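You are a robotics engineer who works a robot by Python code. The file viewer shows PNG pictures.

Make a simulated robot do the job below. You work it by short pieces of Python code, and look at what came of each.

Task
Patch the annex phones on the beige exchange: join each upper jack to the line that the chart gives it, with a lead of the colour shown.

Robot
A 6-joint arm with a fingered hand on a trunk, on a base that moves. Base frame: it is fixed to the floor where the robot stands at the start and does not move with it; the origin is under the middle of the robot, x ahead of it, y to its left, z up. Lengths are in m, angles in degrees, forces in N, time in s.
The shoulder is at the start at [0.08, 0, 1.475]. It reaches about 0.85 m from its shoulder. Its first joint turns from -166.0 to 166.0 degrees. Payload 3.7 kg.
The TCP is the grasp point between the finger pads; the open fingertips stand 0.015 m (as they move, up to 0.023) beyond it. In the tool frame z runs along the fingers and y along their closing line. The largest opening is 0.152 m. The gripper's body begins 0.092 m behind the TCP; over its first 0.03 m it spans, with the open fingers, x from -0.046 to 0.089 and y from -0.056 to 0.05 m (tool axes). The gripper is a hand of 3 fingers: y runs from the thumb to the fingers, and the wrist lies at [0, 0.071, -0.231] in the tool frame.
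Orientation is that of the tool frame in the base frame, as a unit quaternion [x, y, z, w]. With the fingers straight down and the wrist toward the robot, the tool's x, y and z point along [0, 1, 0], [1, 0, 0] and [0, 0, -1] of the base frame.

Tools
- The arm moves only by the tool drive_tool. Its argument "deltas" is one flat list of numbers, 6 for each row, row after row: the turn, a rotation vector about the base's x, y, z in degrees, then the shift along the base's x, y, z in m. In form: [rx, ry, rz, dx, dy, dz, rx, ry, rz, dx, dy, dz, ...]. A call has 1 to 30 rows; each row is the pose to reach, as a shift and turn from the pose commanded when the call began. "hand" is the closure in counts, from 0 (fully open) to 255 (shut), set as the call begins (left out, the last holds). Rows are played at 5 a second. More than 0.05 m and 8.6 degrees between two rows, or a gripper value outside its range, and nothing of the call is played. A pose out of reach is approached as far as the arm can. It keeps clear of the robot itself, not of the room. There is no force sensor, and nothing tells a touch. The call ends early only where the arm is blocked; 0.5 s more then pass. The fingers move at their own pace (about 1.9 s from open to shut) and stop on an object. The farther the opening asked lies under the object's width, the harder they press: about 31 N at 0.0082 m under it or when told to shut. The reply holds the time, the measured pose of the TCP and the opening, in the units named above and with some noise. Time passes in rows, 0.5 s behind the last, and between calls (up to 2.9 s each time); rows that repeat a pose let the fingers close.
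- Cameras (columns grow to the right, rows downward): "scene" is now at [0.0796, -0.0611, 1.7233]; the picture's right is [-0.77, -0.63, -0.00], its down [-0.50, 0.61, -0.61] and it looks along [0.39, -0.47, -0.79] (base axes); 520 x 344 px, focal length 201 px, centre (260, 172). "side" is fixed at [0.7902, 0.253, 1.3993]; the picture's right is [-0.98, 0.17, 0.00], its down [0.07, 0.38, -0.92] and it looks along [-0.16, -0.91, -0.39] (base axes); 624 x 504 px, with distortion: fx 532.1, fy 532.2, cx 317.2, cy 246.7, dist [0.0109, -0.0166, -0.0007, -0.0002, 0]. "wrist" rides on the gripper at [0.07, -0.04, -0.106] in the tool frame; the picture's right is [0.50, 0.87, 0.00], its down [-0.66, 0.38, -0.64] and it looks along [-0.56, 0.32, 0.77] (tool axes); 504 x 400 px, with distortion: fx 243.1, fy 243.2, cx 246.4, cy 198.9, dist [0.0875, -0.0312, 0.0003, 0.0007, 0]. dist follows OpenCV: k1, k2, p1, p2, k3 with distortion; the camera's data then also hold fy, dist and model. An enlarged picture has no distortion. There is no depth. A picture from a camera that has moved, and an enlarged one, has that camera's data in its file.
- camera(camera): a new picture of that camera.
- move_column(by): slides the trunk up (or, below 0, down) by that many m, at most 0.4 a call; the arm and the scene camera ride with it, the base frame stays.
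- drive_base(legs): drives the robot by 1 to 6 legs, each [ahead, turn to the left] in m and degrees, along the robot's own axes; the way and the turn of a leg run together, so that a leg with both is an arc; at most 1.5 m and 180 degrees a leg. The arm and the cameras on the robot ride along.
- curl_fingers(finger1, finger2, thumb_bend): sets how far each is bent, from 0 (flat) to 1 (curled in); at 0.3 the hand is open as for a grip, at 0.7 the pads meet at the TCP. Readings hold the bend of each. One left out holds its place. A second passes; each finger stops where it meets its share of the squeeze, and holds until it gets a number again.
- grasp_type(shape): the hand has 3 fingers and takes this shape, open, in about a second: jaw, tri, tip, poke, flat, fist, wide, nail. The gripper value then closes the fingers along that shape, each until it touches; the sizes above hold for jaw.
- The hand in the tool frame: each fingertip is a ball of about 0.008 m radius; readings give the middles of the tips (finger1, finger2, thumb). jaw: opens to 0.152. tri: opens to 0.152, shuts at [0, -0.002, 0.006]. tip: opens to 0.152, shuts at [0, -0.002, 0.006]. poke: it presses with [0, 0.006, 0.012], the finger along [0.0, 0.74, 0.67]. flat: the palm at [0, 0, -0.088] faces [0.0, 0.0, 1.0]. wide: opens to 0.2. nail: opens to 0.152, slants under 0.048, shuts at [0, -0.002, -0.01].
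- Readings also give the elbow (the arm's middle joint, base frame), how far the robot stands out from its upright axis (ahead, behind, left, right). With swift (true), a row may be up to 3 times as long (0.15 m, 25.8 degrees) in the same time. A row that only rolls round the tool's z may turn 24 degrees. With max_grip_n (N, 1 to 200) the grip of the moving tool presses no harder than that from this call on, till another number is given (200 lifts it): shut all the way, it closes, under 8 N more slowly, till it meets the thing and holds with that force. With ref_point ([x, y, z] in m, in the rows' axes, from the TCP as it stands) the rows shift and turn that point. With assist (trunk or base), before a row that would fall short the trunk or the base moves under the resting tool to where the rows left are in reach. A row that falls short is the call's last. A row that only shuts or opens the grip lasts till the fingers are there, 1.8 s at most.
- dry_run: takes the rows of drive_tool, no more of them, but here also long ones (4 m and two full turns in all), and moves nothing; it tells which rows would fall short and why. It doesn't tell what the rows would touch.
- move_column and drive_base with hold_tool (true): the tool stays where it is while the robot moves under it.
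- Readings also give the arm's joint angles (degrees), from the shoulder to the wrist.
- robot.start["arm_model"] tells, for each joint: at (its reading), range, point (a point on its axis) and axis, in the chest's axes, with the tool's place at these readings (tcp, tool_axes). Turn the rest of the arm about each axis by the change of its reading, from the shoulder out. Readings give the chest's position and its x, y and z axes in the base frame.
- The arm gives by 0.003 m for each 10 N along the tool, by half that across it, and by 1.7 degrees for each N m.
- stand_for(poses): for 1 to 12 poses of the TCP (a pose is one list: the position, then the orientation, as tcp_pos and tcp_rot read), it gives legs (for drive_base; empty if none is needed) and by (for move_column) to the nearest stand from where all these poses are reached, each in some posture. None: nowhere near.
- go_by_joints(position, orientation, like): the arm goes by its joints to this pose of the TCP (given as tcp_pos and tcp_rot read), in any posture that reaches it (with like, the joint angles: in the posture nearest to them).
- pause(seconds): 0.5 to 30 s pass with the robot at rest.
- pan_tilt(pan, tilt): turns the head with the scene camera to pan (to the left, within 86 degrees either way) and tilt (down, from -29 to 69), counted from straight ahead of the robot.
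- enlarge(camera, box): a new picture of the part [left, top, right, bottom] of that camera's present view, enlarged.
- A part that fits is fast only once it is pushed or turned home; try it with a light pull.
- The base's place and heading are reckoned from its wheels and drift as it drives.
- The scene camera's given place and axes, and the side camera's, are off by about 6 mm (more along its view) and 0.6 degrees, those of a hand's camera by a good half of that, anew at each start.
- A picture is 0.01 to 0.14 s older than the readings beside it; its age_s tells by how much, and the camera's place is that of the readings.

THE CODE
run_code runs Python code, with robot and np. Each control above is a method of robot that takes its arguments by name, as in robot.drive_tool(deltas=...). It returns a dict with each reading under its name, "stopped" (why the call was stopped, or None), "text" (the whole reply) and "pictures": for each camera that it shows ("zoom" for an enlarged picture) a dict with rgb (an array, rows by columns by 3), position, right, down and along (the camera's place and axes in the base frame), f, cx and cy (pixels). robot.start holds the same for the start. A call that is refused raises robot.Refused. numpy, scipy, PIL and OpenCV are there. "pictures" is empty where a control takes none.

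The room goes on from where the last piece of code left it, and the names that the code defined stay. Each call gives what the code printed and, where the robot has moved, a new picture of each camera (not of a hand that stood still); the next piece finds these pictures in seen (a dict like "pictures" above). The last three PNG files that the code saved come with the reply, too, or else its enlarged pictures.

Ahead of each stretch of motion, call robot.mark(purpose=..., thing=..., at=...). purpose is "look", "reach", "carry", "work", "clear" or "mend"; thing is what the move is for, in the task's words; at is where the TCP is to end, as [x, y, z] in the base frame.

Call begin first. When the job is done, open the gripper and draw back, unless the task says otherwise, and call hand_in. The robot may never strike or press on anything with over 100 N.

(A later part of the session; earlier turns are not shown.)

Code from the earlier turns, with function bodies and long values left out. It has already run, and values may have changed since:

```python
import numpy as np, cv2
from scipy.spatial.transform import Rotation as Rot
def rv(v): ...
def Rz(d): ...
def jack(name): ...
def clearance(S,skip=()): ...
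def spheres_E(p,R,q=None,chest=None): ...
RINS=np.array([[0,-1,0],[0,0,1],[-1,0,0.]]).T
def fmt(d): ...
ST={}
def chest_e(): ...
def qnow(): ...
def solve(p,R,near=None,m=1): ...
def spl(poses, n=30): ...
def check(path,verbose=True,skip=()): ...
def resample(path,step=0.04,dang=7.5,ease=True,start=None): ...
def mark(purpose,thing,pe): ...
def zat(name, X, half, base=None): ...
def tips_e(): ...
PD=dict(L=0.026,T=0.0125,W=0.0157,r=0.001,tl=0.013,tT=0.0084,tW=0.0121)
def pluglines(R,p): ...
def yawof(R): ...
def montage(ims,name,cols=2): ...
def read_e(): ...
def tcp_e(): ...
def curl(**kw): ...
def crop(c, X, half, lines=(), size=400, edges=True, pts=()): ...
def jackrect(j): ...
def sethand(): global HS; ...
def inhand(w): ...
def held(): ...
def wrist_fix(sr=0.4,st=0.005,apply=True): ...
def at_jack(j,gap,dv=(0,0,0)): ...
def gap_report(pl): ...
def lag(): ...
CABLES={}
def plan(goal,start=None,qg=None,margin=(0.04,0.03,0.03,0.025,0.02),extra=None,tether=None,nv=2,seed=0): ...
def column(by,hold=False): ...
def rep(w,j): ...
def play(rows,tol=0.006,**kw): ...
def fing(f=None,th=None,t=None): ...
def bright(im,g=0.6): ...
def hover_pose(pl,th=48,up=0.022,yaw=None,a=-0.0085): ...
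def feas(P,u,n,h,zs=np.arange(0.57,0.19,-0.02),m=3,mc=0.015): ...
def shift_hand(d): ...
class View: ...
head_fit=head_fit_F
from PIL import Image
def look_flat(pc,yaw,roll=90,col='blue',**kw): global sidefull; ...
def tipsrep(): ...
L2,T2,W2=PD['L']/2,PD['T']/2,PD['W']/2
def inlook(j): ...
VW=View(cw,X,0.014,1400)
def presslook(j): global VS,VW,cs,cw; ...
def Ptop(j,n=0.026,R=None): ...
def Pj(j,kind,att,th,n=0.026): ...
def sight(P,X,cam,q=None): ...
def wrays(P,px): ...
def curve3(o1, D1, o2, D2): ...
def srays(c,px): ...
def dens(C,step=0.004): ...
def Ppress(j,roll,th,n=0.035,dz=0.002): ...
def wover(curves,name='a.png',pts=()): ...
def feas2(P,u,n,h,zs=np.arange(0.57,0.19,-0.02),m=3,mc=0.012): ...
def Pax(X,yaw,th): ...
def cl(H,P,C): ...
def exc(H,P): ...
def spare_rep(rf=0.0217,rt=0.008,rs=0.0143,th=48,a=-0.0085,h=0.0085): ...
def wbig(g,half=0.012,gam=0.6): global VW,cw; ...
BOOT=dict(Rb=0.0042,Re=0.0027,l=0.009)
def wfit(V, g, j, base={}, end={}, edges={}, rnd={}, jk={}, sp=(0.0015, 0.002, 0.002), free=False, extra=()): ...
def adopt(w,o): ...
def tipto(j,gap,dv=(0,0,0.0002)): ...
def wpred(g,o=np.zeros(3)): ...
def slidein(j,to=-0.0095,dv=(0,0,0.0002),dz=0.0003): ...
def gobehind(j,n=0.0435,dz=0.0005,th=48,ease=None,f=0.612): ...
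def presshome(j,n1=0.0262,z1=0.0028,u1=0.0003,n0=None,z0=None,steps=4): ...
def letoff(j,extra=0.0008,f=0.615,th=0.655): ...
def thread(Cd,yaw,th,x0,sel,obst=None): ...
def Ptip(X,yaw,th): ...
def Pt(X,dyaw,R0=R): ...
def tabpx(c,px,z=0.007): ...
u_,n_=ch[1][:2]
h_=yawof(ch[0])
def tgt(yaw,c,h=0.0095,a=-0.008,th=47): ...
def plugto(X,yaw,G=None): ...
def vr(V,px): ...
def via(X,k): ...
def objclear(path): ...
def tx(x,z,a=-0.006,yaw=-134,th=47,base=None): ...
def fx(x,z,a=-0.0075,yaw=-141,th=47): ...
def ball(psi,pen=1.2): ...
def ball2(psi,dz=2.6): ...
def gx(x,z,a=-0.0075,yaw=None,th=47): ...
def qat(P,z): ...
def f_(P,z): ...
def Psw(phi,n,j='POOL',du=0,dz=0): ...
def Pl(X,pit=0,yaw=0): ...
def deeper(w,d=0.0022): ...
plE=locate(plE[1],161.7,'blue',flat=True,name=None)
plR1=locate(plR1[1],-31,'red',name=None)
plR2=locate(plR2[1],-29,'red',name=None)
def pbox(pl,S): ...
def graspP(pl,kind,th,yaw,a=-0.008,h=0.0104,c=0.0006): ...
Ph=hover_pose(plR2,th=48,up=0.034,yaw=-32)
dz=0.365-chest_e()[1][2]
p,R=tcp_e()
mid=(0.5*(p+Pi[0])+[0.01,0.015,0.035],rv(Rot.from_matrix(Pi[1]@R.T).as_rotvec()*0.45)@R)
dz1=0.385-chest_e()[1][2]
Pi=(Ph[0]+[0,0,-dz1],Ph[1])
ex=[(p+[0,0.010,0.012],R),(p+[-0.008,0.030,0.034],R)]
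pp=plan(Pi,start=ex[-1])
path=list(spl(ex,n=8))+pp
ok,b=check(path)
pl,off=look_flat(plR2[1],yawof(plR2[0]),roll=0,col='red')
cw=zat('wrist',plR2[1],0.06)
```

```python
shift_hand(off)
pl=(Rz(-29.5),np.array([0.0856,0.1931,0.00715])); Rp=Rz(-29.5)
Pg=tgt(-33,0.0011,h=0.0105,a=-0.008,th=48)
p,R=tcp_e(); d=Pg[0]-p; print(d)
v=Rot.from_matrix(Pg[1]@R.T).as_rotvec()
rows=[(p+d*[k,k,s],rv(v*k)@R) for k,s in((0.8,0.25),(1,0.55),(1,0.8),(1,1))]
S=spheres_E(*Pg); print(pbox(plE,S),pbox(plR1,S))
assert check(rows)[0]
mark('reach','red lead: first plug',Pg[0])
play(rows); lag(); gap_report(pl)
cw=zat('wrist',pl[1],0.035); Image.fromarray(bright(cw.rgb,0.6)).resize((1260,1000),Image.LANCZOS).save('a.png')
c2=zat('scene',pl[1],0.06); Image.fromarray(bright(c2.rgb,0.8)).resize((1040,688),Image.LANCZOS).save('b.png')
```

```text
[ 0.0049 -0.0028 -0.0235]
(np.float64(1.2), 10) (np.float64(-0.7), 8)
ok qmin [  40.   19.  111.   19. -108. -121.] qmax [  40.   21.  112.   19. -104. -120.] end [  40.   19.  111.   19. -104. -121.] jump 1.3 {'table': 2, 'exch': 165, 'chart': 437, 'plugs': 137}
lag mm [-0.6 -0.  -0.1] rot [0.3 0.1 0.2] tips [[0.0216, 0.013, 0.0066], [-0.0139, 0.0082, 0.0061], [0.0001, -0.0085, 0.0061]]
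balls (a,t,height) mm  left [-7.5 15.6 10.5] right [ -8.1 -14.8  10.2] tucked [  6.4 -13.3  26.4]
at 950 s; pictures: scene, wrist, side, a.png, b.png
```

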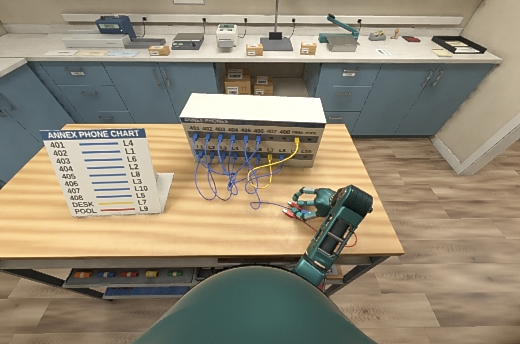

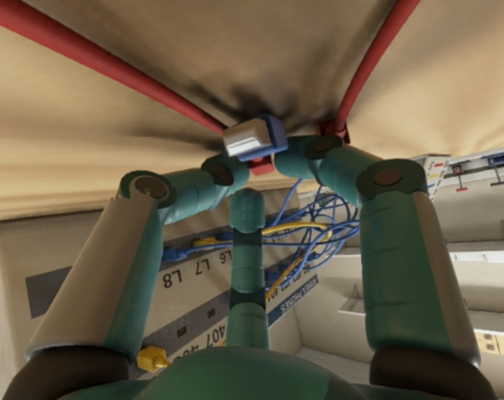

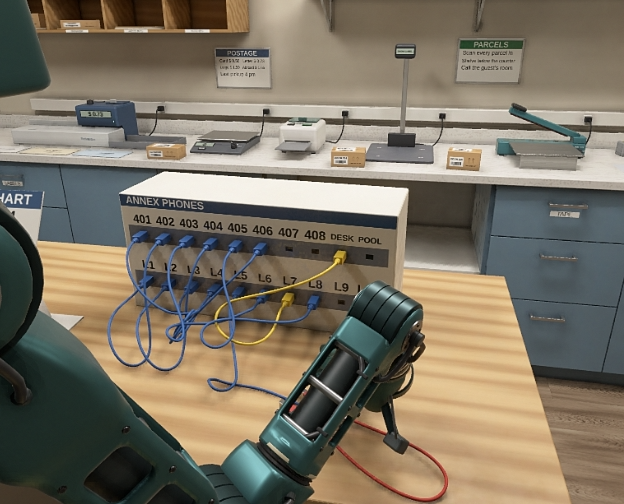

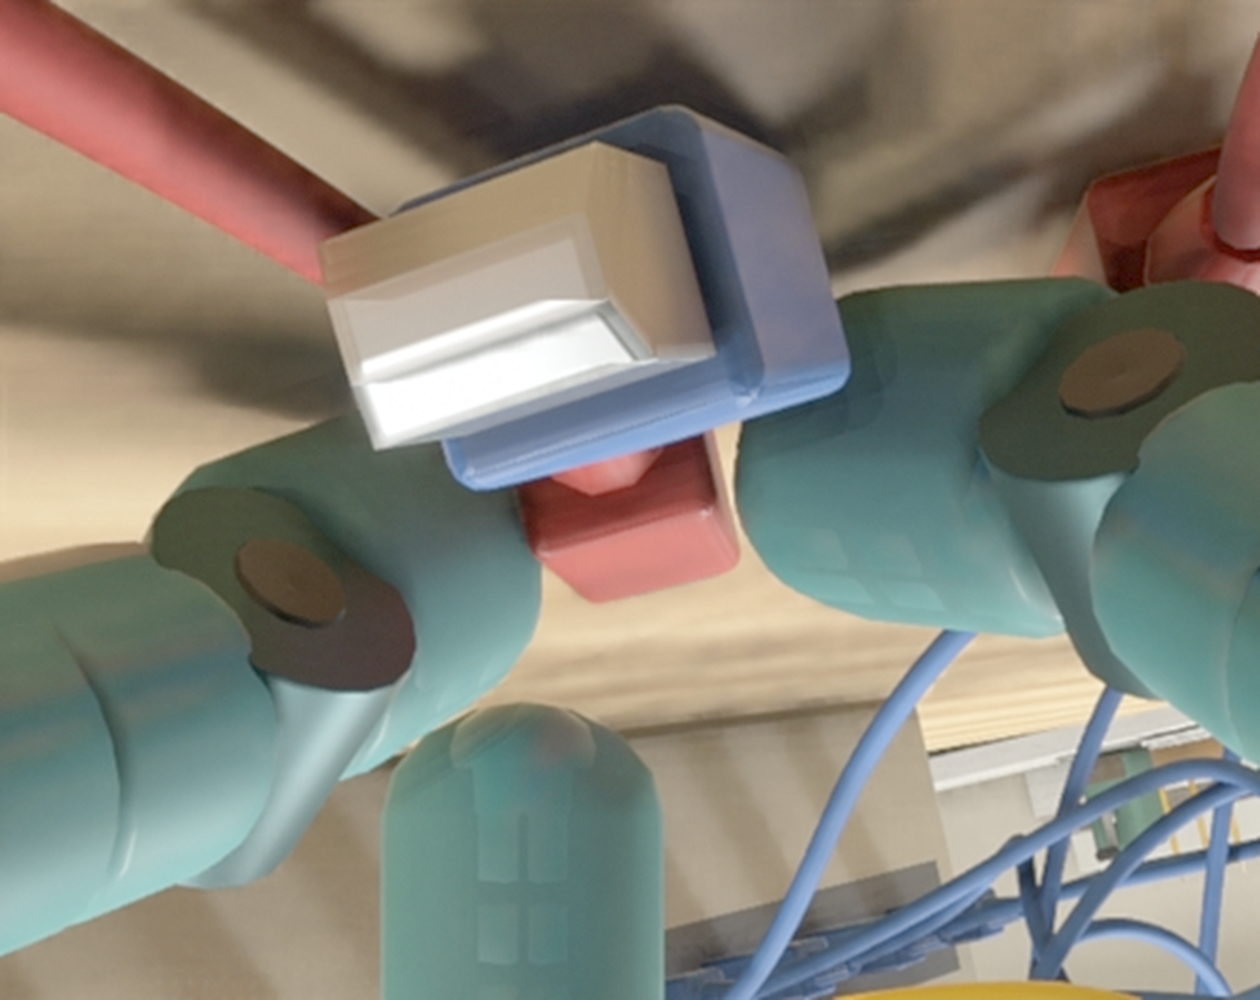

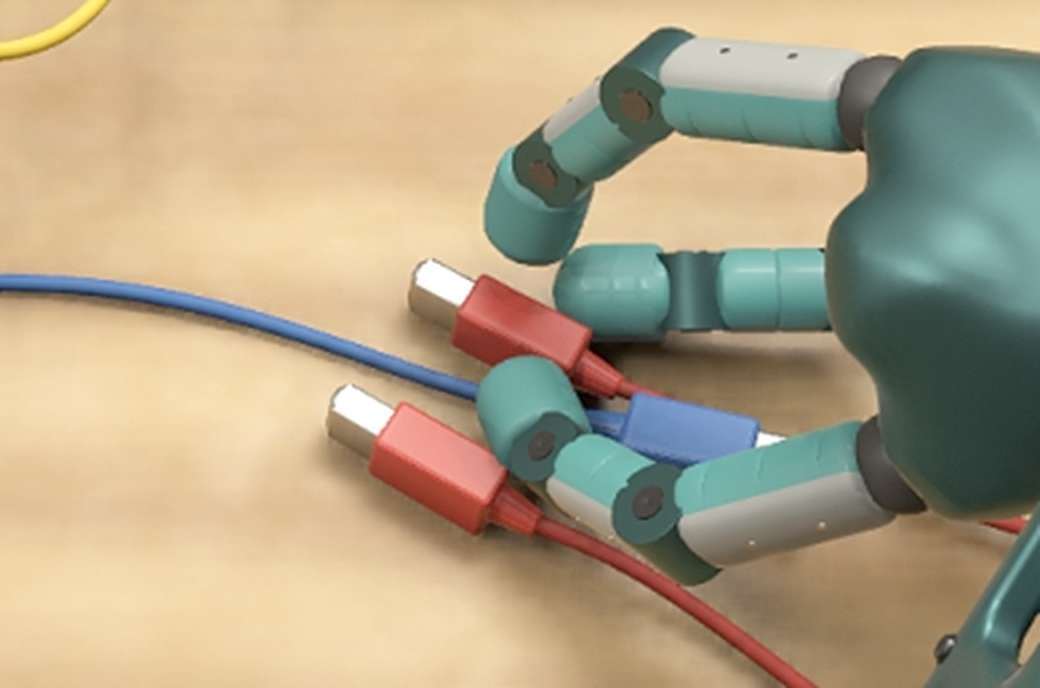

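```python
fing(f=0.74,th=0.70); tipsrep()
mid=tips_e()[[0,2]].mean(0); inhand((pl[0],pl[1]+Rp[:,1]*((mid-pl[1])@Rp[:,1]))); print(held()[1]); gap_report(held())
cw=zat('wrist',pl[1],0.03); Image.fromarray(bright(cw.rgb,0.6)).resize((1260,1000),Image.LANCZOS).save('a.png')
c2=zat('scene',pl[1],0.05); Image.fromarray(bright(c2.rgb,0.8)).resize((1040,688),Image.LANCZOS).save('b.png')
```

```text
[0.64, 0.66, 0.69] [[15.9, 9.4, 8.0], [-13.9, 8.2, 6.1], [0.2, -9.1, 5.4]] apart 24.4
[0.0841 0.1904 0.0072]
balls (a,t,height) mm  left [-5.5 12.1 10.6] right [ -9.  -12.1  10.3] tucked [  6.4 -10.3  26.4]
at 951 s; pictures: scene, wrist, side, a.png, b.png
```

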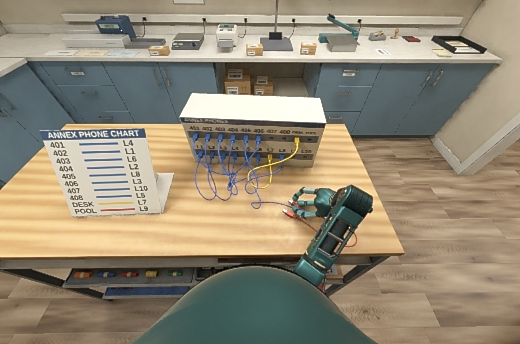

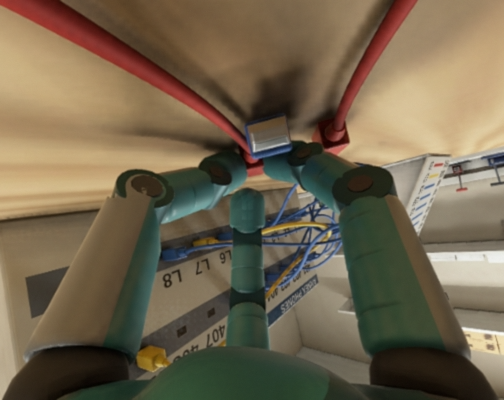

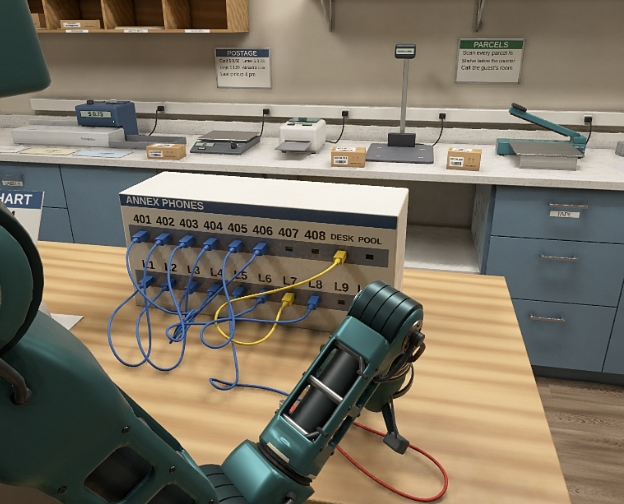

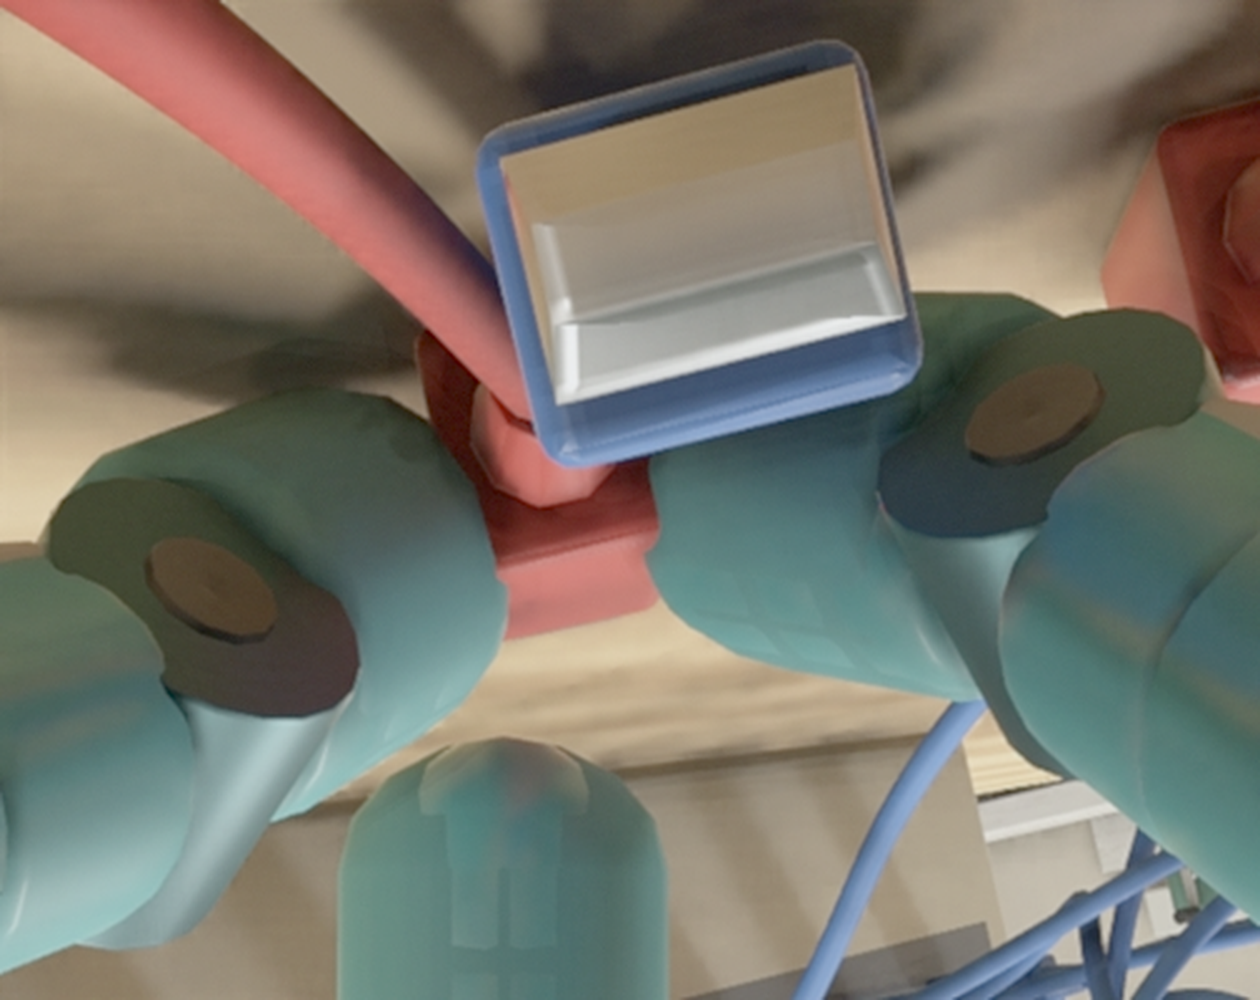

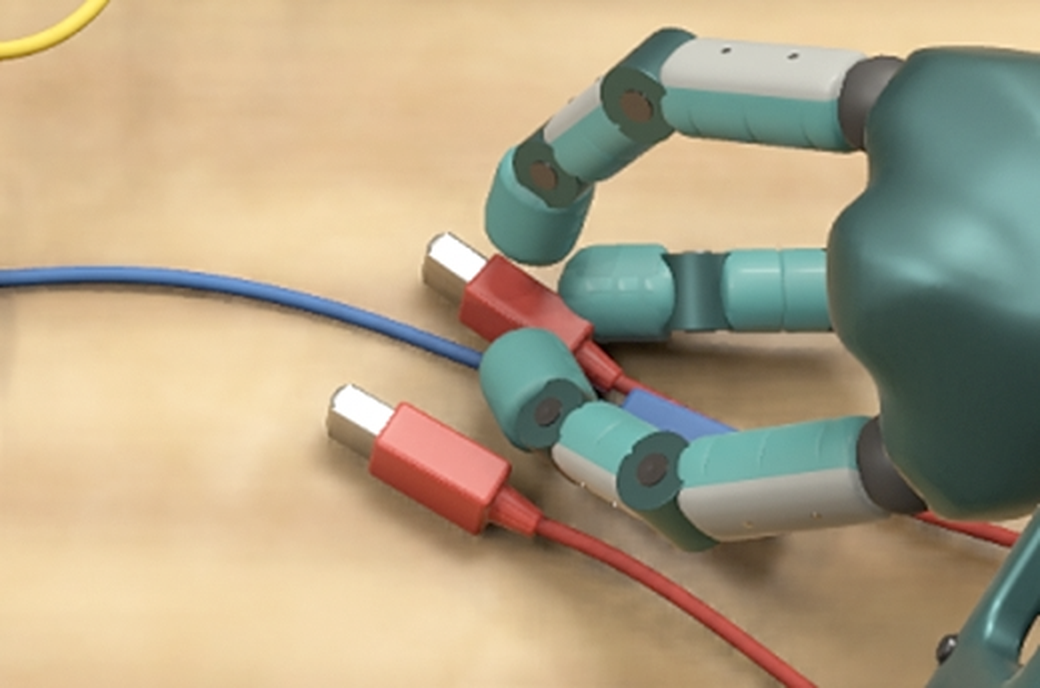

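```python
mid=tips_e()[[0,2]].mean(0); Rp2=Rz(-37.5)
inhand((Rp2,np.r_[(mid+Rp2[:,0]*0.0073)[:2],0.00715])); ST['RI']=RINS
p,R=tcp_e(); side=-Rp2[:,1]
Pe=at_jack('L9',0.010); Pn=at_jack('L9',0.045,dv=(-0.004,0,-0.002))
v=Rot.from_matrix(Pe[1]@R.T).as_rotvec()
w0=held()
def mixP(k,X): 
    Rt=rv(v*k)@R; return (np.array(X)-Rt@ST['G'][1],Rt)
keys=[(p+[0,0,0.004]+side*0.001,R),(p+[0,0,0.011]+side*0.013,R),mixP(0.3,[0.076,0.145,0.04]),mixP(0.72,[0.08,0.10,0.056]),Pn,Pe]
path=spl(keys,n=10); ok,b=check(path); print(ok, np.degrees(np.linalg.norm(v)))
print([fmt(clearance(spheres_E(*k))) for k in keys])
```

```text
ok qmin [  40.   20.   38.   19. -112. -121.] qmax [  45.   43.  111.   65. -102.  -55.] end [  41.   43.   38.   64. -102.  -60.] jump 4.5 {'table': 1, 'exch': 20, 'chart': 438, 'plugs': 34}
True 101.28090279066198
[{'table': 6, 'exch': 165, 'chart': 458, 'plugs': 136}, {'table': 13, 'exch': 155, 'chart': 466, 'plugs': 130}, {'table': 13, 'exch': 114, 'chart': 468, 'plugs': 103}, {'table': 2, 'exch': 75, 'chart': 472, 'plugs': 74}, {'table': 1, 'exch': 55, 'chart': 470, 'plugs': 54}, {'table': 3, 'exch': 20, 'chart': 469, 'plugs': 34}]
at 951 s; pictures: none, as the robot has not moved
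```

```python
Pn=at_jack('L9',0.042,dv=(-0.003,0,0.004)); Pe=at_jack('L9',0.010,dv=(0,0,0.0005))
keys=[(p+[0,0,0.004]+side*0.001,R),(p+[0,0,0.011]+side*0.013,R),mixP(0.3,[0.076,0.145,0.046]),mixP(0.72,[0.08,0.10,0.066]),Pn,Pe]
path=spl(keys,n=10); ok,b=check(path); assert ok
mark('carry','red lead to jack L9',Pe[0])
play(keys[:2]+resample(spl(keys,n=10)[20:],0.025,6.5)[0:0]) if False else None
rows=resample(path,0.022,6.5); print(len(rows))
play(rows); lag(); tipsrep()
wrist_fix(); g=held(); rep(g,'L9'); wbig(g)
views=zat('side',jack('L9')+[0,0.08,-0.02],0.16); Image.fromarray(bright(views.rgb,0.8)).resize((1248,1008),Image.LANCZOS).save('b.png')
```

```text
ok qmin [  40.   20.   39.   19. -113. -121.] qmax [  45.   43.  111.   65. -102.  -53.] end [  41.   43.   39.   64. -102.  -59.] jump 5.0 {'table': 3, 'exch': 20, 'chart': 438, 'plugs': 34}
20
lag mm [-0.  -0.1 -0.2] rot [-0.2 -0.1  0.1] tips [[0.0159, 0.0094, 0.008], [-0.0139, 0.0082, 0.0061], [0.0002, -0.0091, 0.0054]]
[0.64, 0.66, 0.69] [[15.9, 9.4, 8.0], [-13.9, 8.2, 6.1], [0.2, -9.1, 5.4]] apart 24.4
face: n 10 inl 10 med 0.14 rot [-0.05 -0.2   0.23] shift mm [-0.1   0.44  1.38]
   tip-jack [ 0.56 10.55  2.11] angles [0.2 0.2 0. ]
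at 956 s; pictures: scene, wrist, side, a.png, b.png
```

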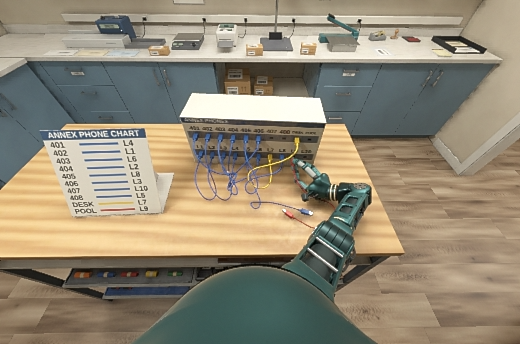

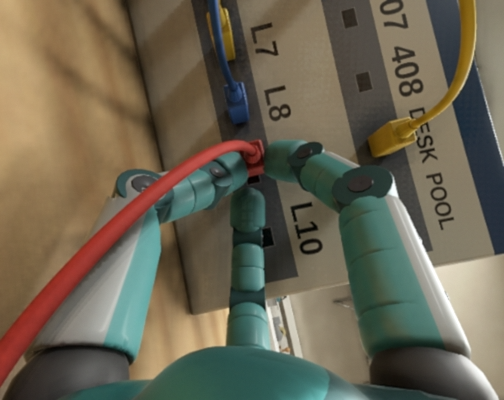

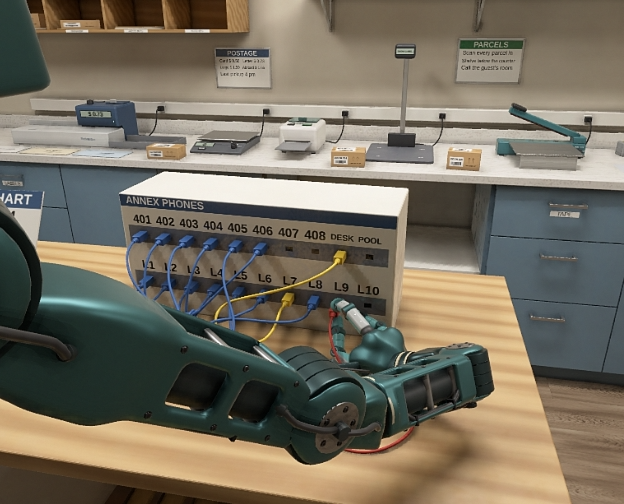

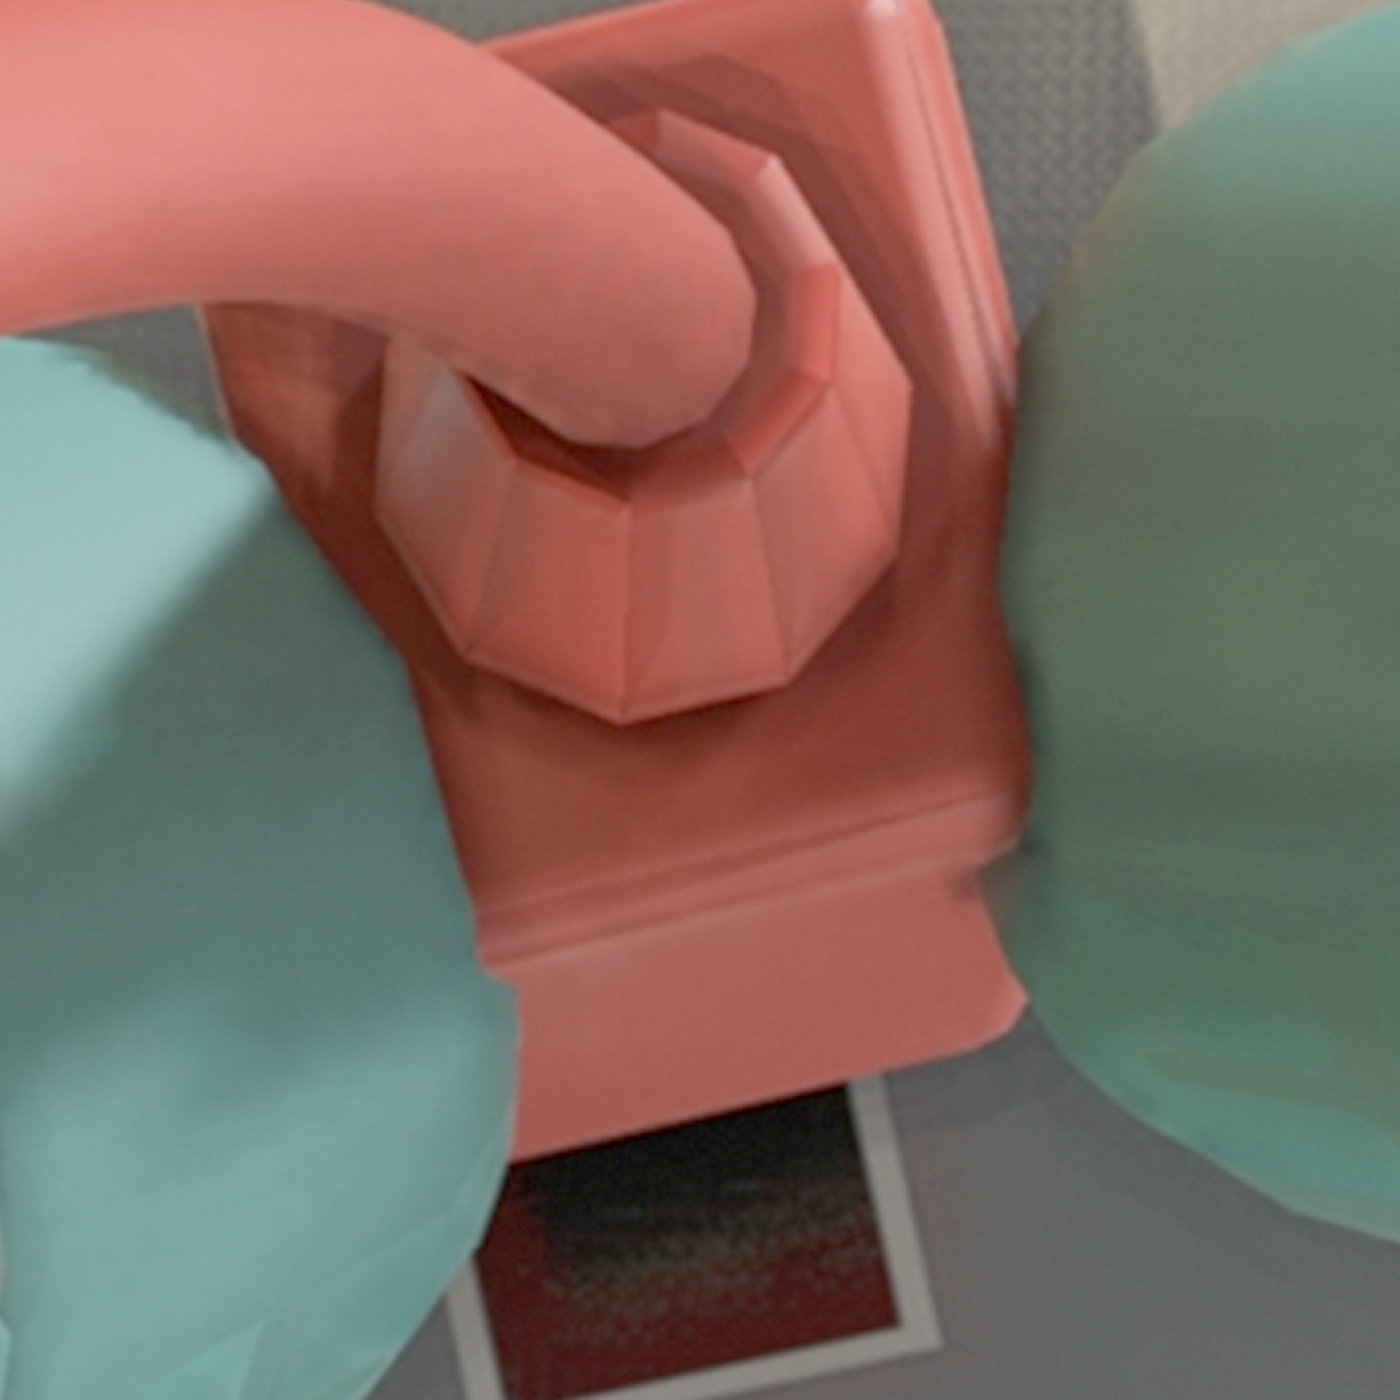

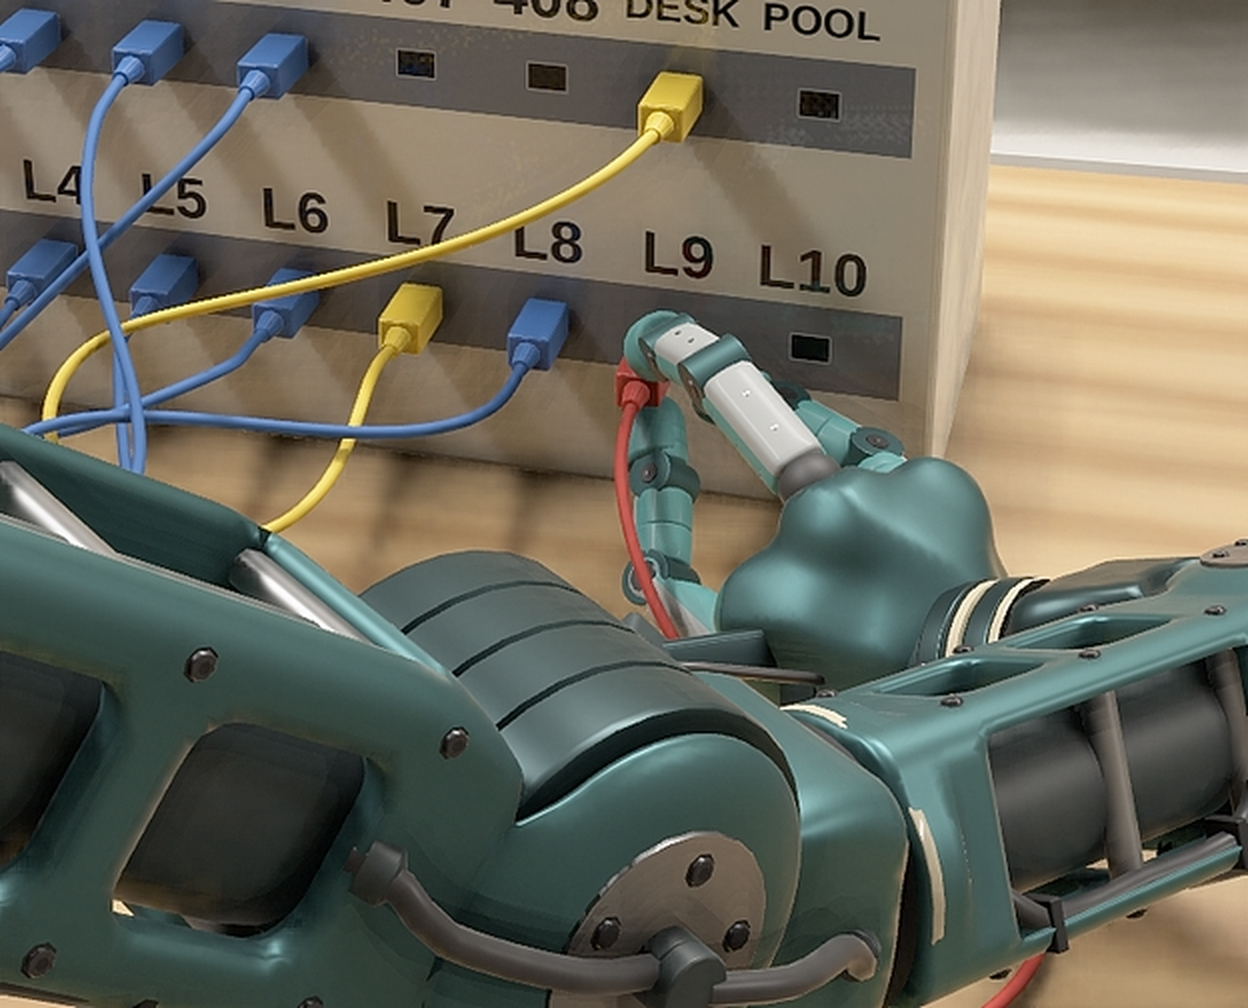

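```python
w,o=wfit(VW,g,'L9',base={0:(910,388),1:(897,553),2:(785,680),3:(622,722),4:(470,655),5:(378,508)},
 end={0:(835,262),1:(828,378),2:(750,477),3:(628,503),4:(513,458),-1:(772,158),-2:(660,112)},
 edges={'-0-':[(500,43),(640,10)],'+0+':[(520,1160),(960,1050)],'--0':[(200,315),(226,420)],'-+0':[(950,60),(1012,320)]},
 jk={(-1,1,1):(942,1345),(-1,1,0):(900,1325)})
Xs=w[1]; cs=zat('side',Xs,0.03); b,fh=head_fit(); hb=b.moved(*fh); ch_=zat('scene',Xs,0.03,hb).moved(*fh)
montage([bright(crop(cs,Xs,0.022,pluglines(*w)+jackrect('L9'),size=900,edges=False),0.6),bright(crop(ch_,Xs,0.03,pluglines(*w)+jackrect('L9'),size=900,edges=False),0.6)],'a.png')
```

```text
res [-0.2, -0.3, -0.2, 0.3, 0.3, 0.6, -0.0, 0.2, -0.9, 0.9, -0.1, 1.8, 0.4, -0.5, -0.1, 0.7, -0.5, -0.5, 0.1, 0.1, 0.4, -0.1, 0.1, -0.4, -0.2, -0.3, 0.5, 0.9, 0.5, -0.4, 1.1, 0.9, -0.6, -0.1, -0.5, 0.4, 0.4, -0.4]
cam off [-0.1  -0.   -0.08] boot [4.33 2.9  9.86] sd [0.2 0.1 0.2 0.5 0.1 0.1]
   tip-jack [ 3.08 10.36  0.97] angles [-1.   1.1 -1. ]
   pinch in plug [[-7.8, 12.5, 5.8], [-7.4, -11.9, 5.1]]
face: n 56 inl 56 med 0.2 rot [-0.06 -0.08  0.14] shift mm [-1.66  5.67  2.46]
at 956 s; pictures: a.png
```

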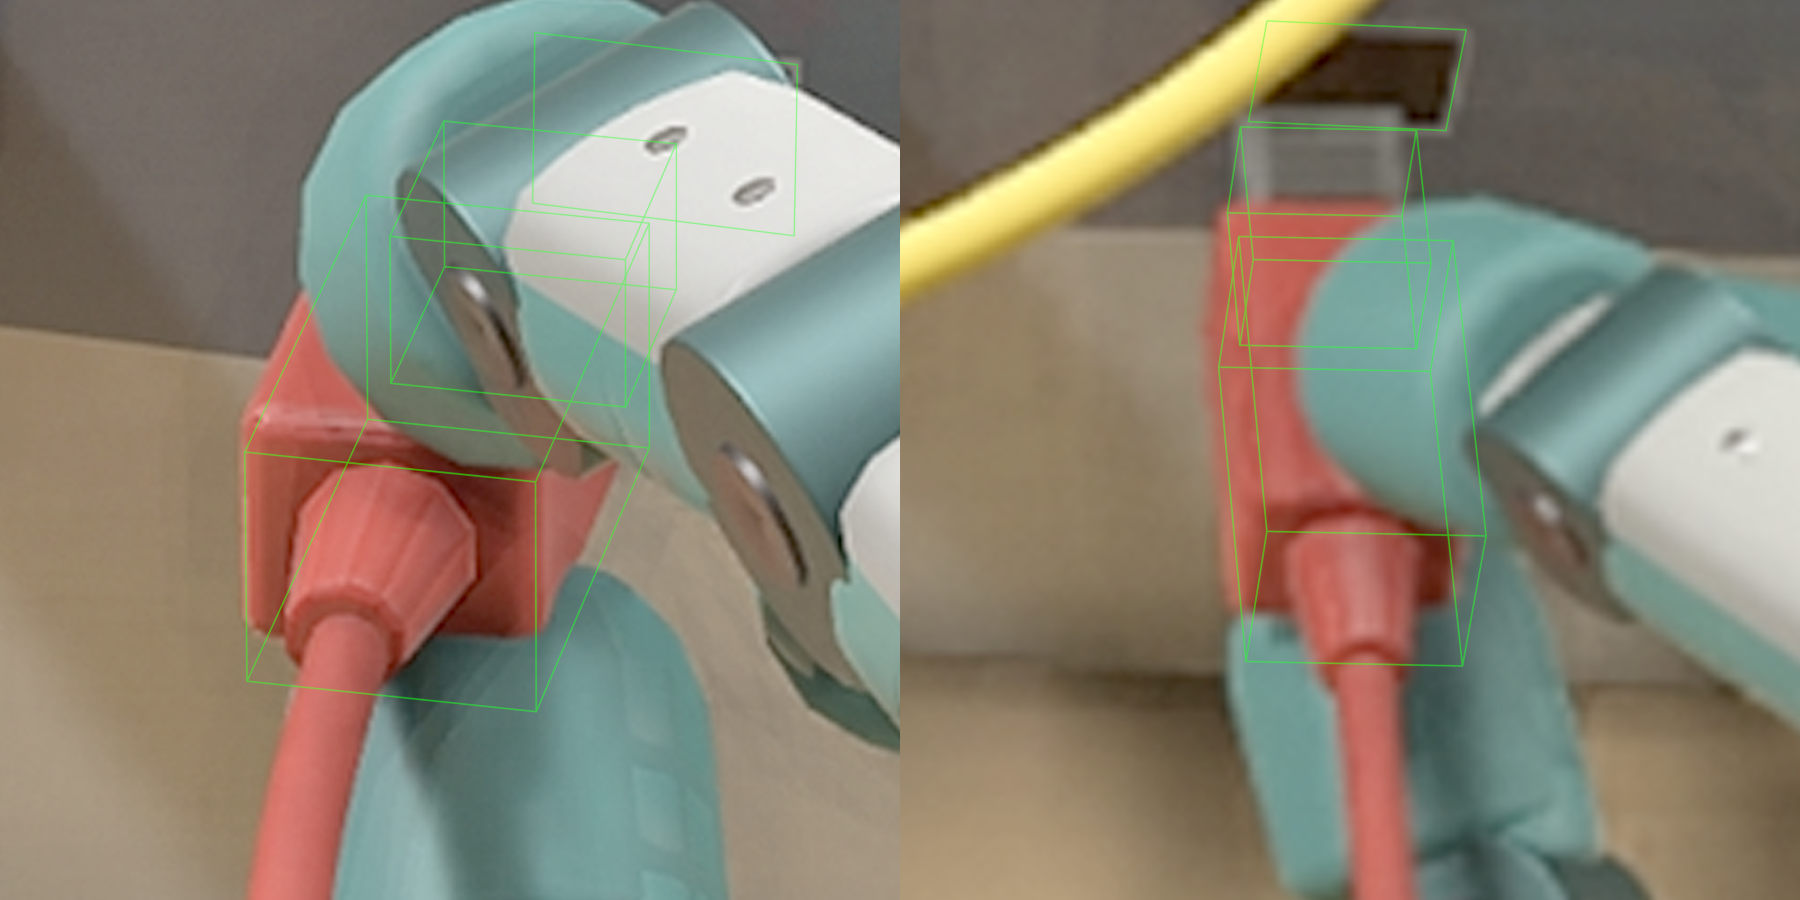

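```python
w2=deeper(w,0.004); rep(w2,'L9')
VS=View(cs,Xs,0.02,900); VH=View(ch_,Xs,0.03,900)
montage([bright(crop(cs,Xs,0.02,pluglines(*w2)+jackrect('L9'),size=900,edges=False),0.6),bright(crop(ch_,Xs,0.03,pluglines(*w2)+jackrect('L9'),size=900,edges=False),0.6)],'a.png')
print(((tips_e()-w2[1])@w2[0]*1e3).round(1))
c=zat('side',plR1[1],0.03); c2=zat('scene',plR1[1],0.1); Image.fromarray(bright(c2.rgb,0.8)).resize((1040,688),Image.LANCZOS).save('b.png')
```

```text
tip-jack [3.89 6.45 1.07] angles [-1.   1.1 -1. ]
[[-11.7  12.4   6.5]
 [  3.4  -8.1  22.1]
 [-11.3 -12.    5.7]]
at 956 s; pictures: a.png, b.png
```

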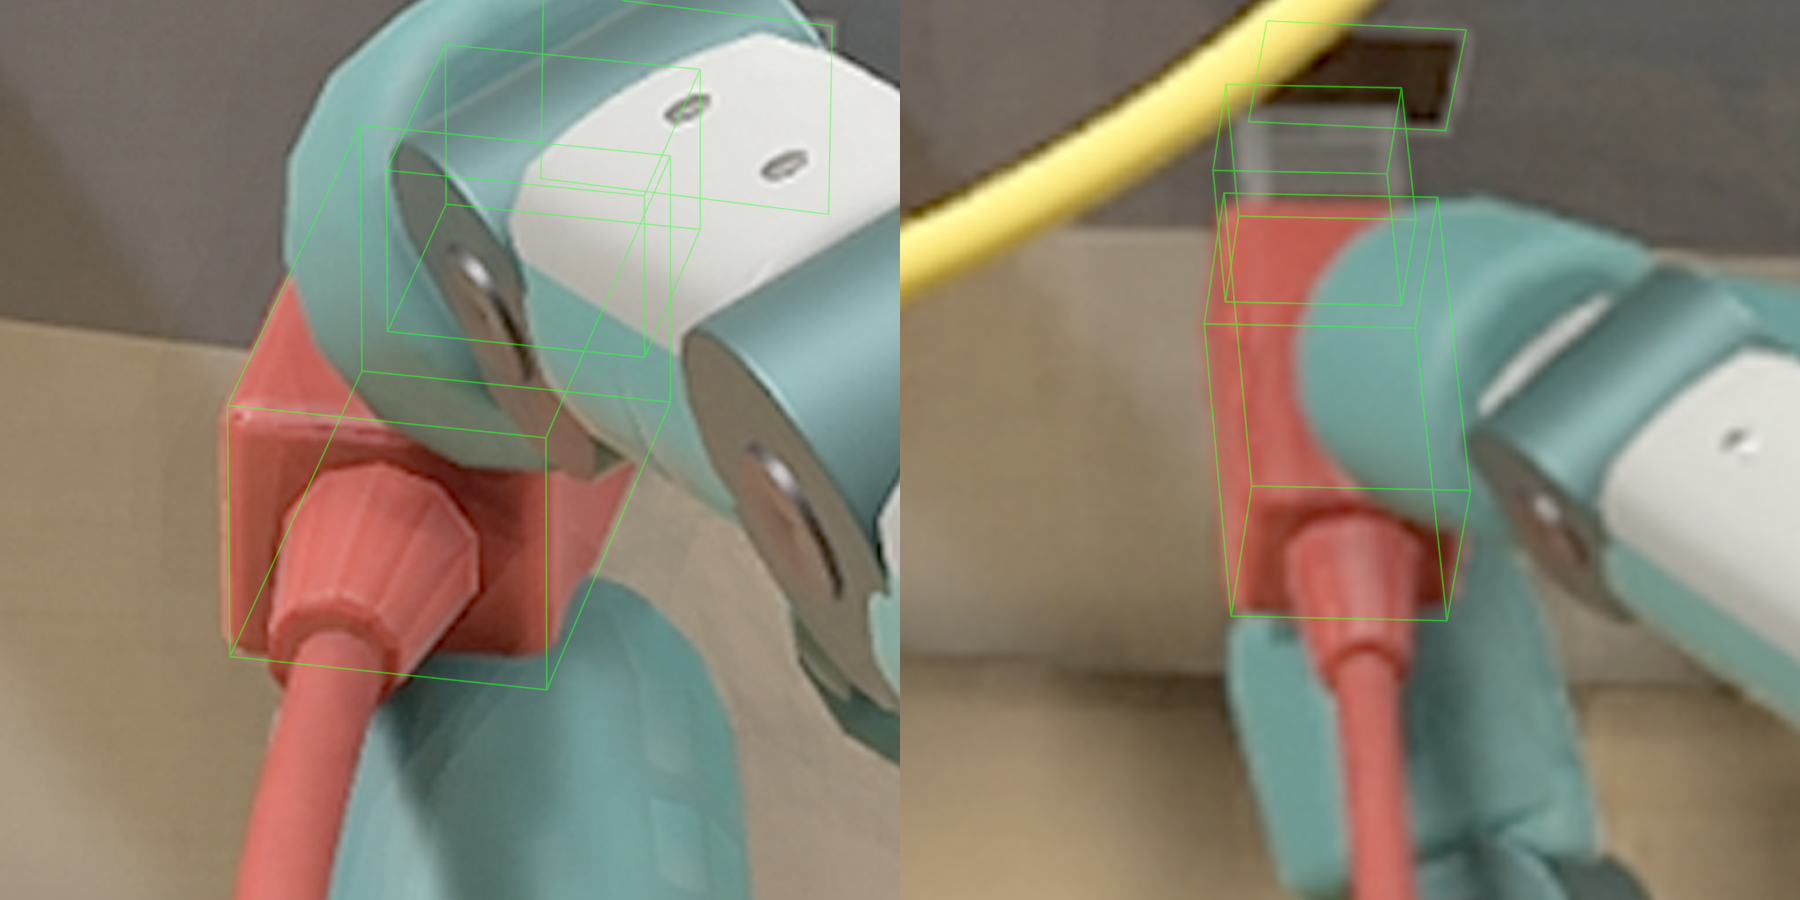

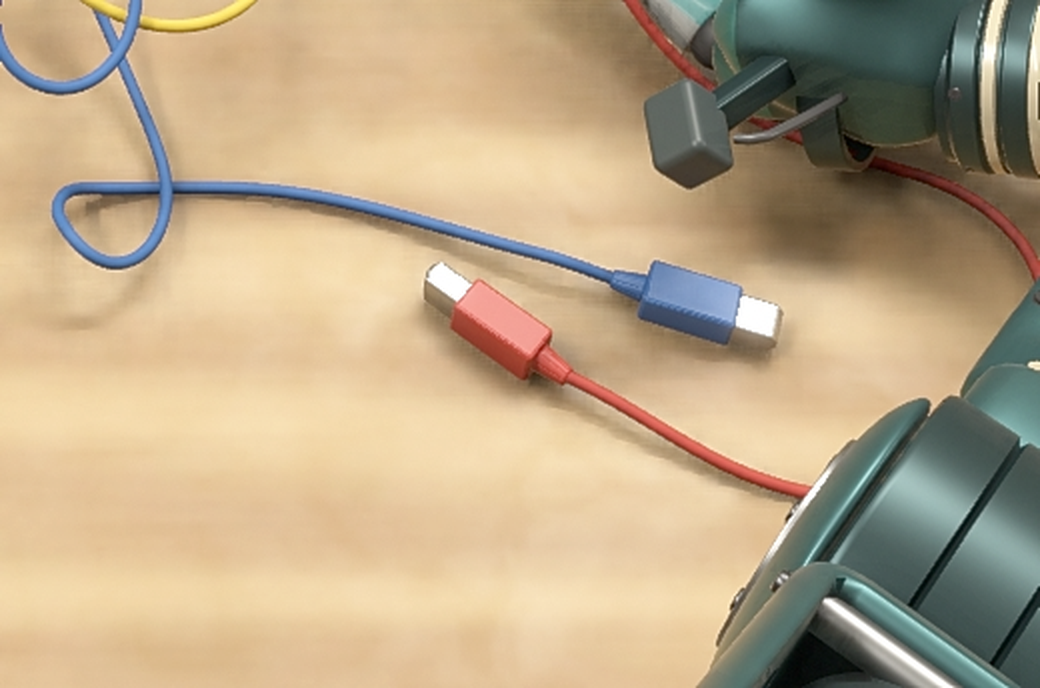

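```python
DIM0=(dict(PD),dict(BOOT),L2,T2,W2); print(BOOT)
def setdim(k):
    global L2,T2,W2
    PD.update(DIM0[0]); BOOT.update(DIM0[1]); PD['T']*=k; PD['W']*=k; BOOT['Rb']*=k; BOOT['Re']*=k; T2=DIM0[3]*k; W2=DIM0[4]*k
setdim(1.035)
PX=dict(base={0:(910,388),1:(897,553),2:(785,680),3:(622,722),4:(470,655),5:(378,508)},
 end={0:(835,262),1:(828,378),2:(750,477),3:(628,503),4:(513,458),-1:(772,158),-2:(660,112)},
 edges={'-0-':[(500,43),(640,10)],'+0+':[(520,1160),(960,1050)],'--0':[(200,315),(226,420)],'-+0':[(950,60),(1012,320)]},
 jk={(-1,1,1):(942,1345),(-1,1,0):(900,1325)})
w,o=wfit(VW,w2,'L9',**PX)
adopt(w,o)
P=at_jack('L9',0.002,dv=(0,0,0.0002)); p,R=tcp_e()
rows=[(p+(P[0]-p)*[0.7,0.4,0.7],P[1]),P]; assert check(rows)[0]
play(rows); lag()
wrist_fix(sr=0.25,st=0.003); g=held(); rep(g,'L9'); wbig(g)
Xs=jack('L9')+[0,0.018,0]; cs=zat('side',Xs,0.03); ch_=zat('scene',Xs,0.03,hb).moved(*fh)
montage([bright(crop(cs,Xs,0.02,pluglines(*g)+jackrect('L9'),size=900,edges=False),0.6),bright(crop(ch_,Xs,0.026,pluglines(*g)+jackrect('L9'),size=900,edges=False),0.6)],'b.png')
```

```text
{'Rb': 0.00436, 'Re': 0.0029, 'l': 0.01}
res [-0.2, -0.3, -0.1, 0.2, 0.3, 0.5, -0.0, 0.1, -1.0, 0.8, -0.2, 1.7, 0.4, -0.4, -0.1, 0.7, -0.5, -0.5, 0.1, 0.1, 0.4, -0.1, 0.1, -0.2, -0.2, -0.2, 0.6, 0.9, 0.5, -0.5, 1.1, 0.9, -0.7, -0.1, -0.5, 0.5, 0.4, -0.3]
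cam off [-0.1   0.   -0.08] boot [4.49 3.   9.92] sd [0.2 0.1 0.2 0.5 0.1 0.1]
   tip-jack [3.88 6.04 1.04] angles [-1.1  0.8 -1.1]
   pinch in plug [[-12.1, 12.3, 6.7], [-11.7, -12.1, 6.0]]
ok qmin [  41.   45.   32.   65. -101.  -63.] qmax [  41.   46.   35.   65. -100.  -62.] end [  41.   46.   32.   65. -100.  -63.] jump 2.7 {'table': 0, 'exch': 17, 'chart': 470, 'plugs': 36}
lag mm [-0.6 -1.5  0.1] rot [ 0.6  0.6 -0.6] tips [[0.0159, 0.0094, 0.008], [-0.0139, 0.0082, 0.0061], [0.0002, -0.0091, 0.0054]]
face: n 9 inl 9 med 0.2 rot [ 0.63  0.56 -0.43] shift mm [ 0.02 -1.16  2.1 ]
   tip-jack [-1.19  0.57  0.18] angles [-0.6 -0.4 -0.6]
at 957 s; pictures: scene, wrist, side, a.png, b.png
```

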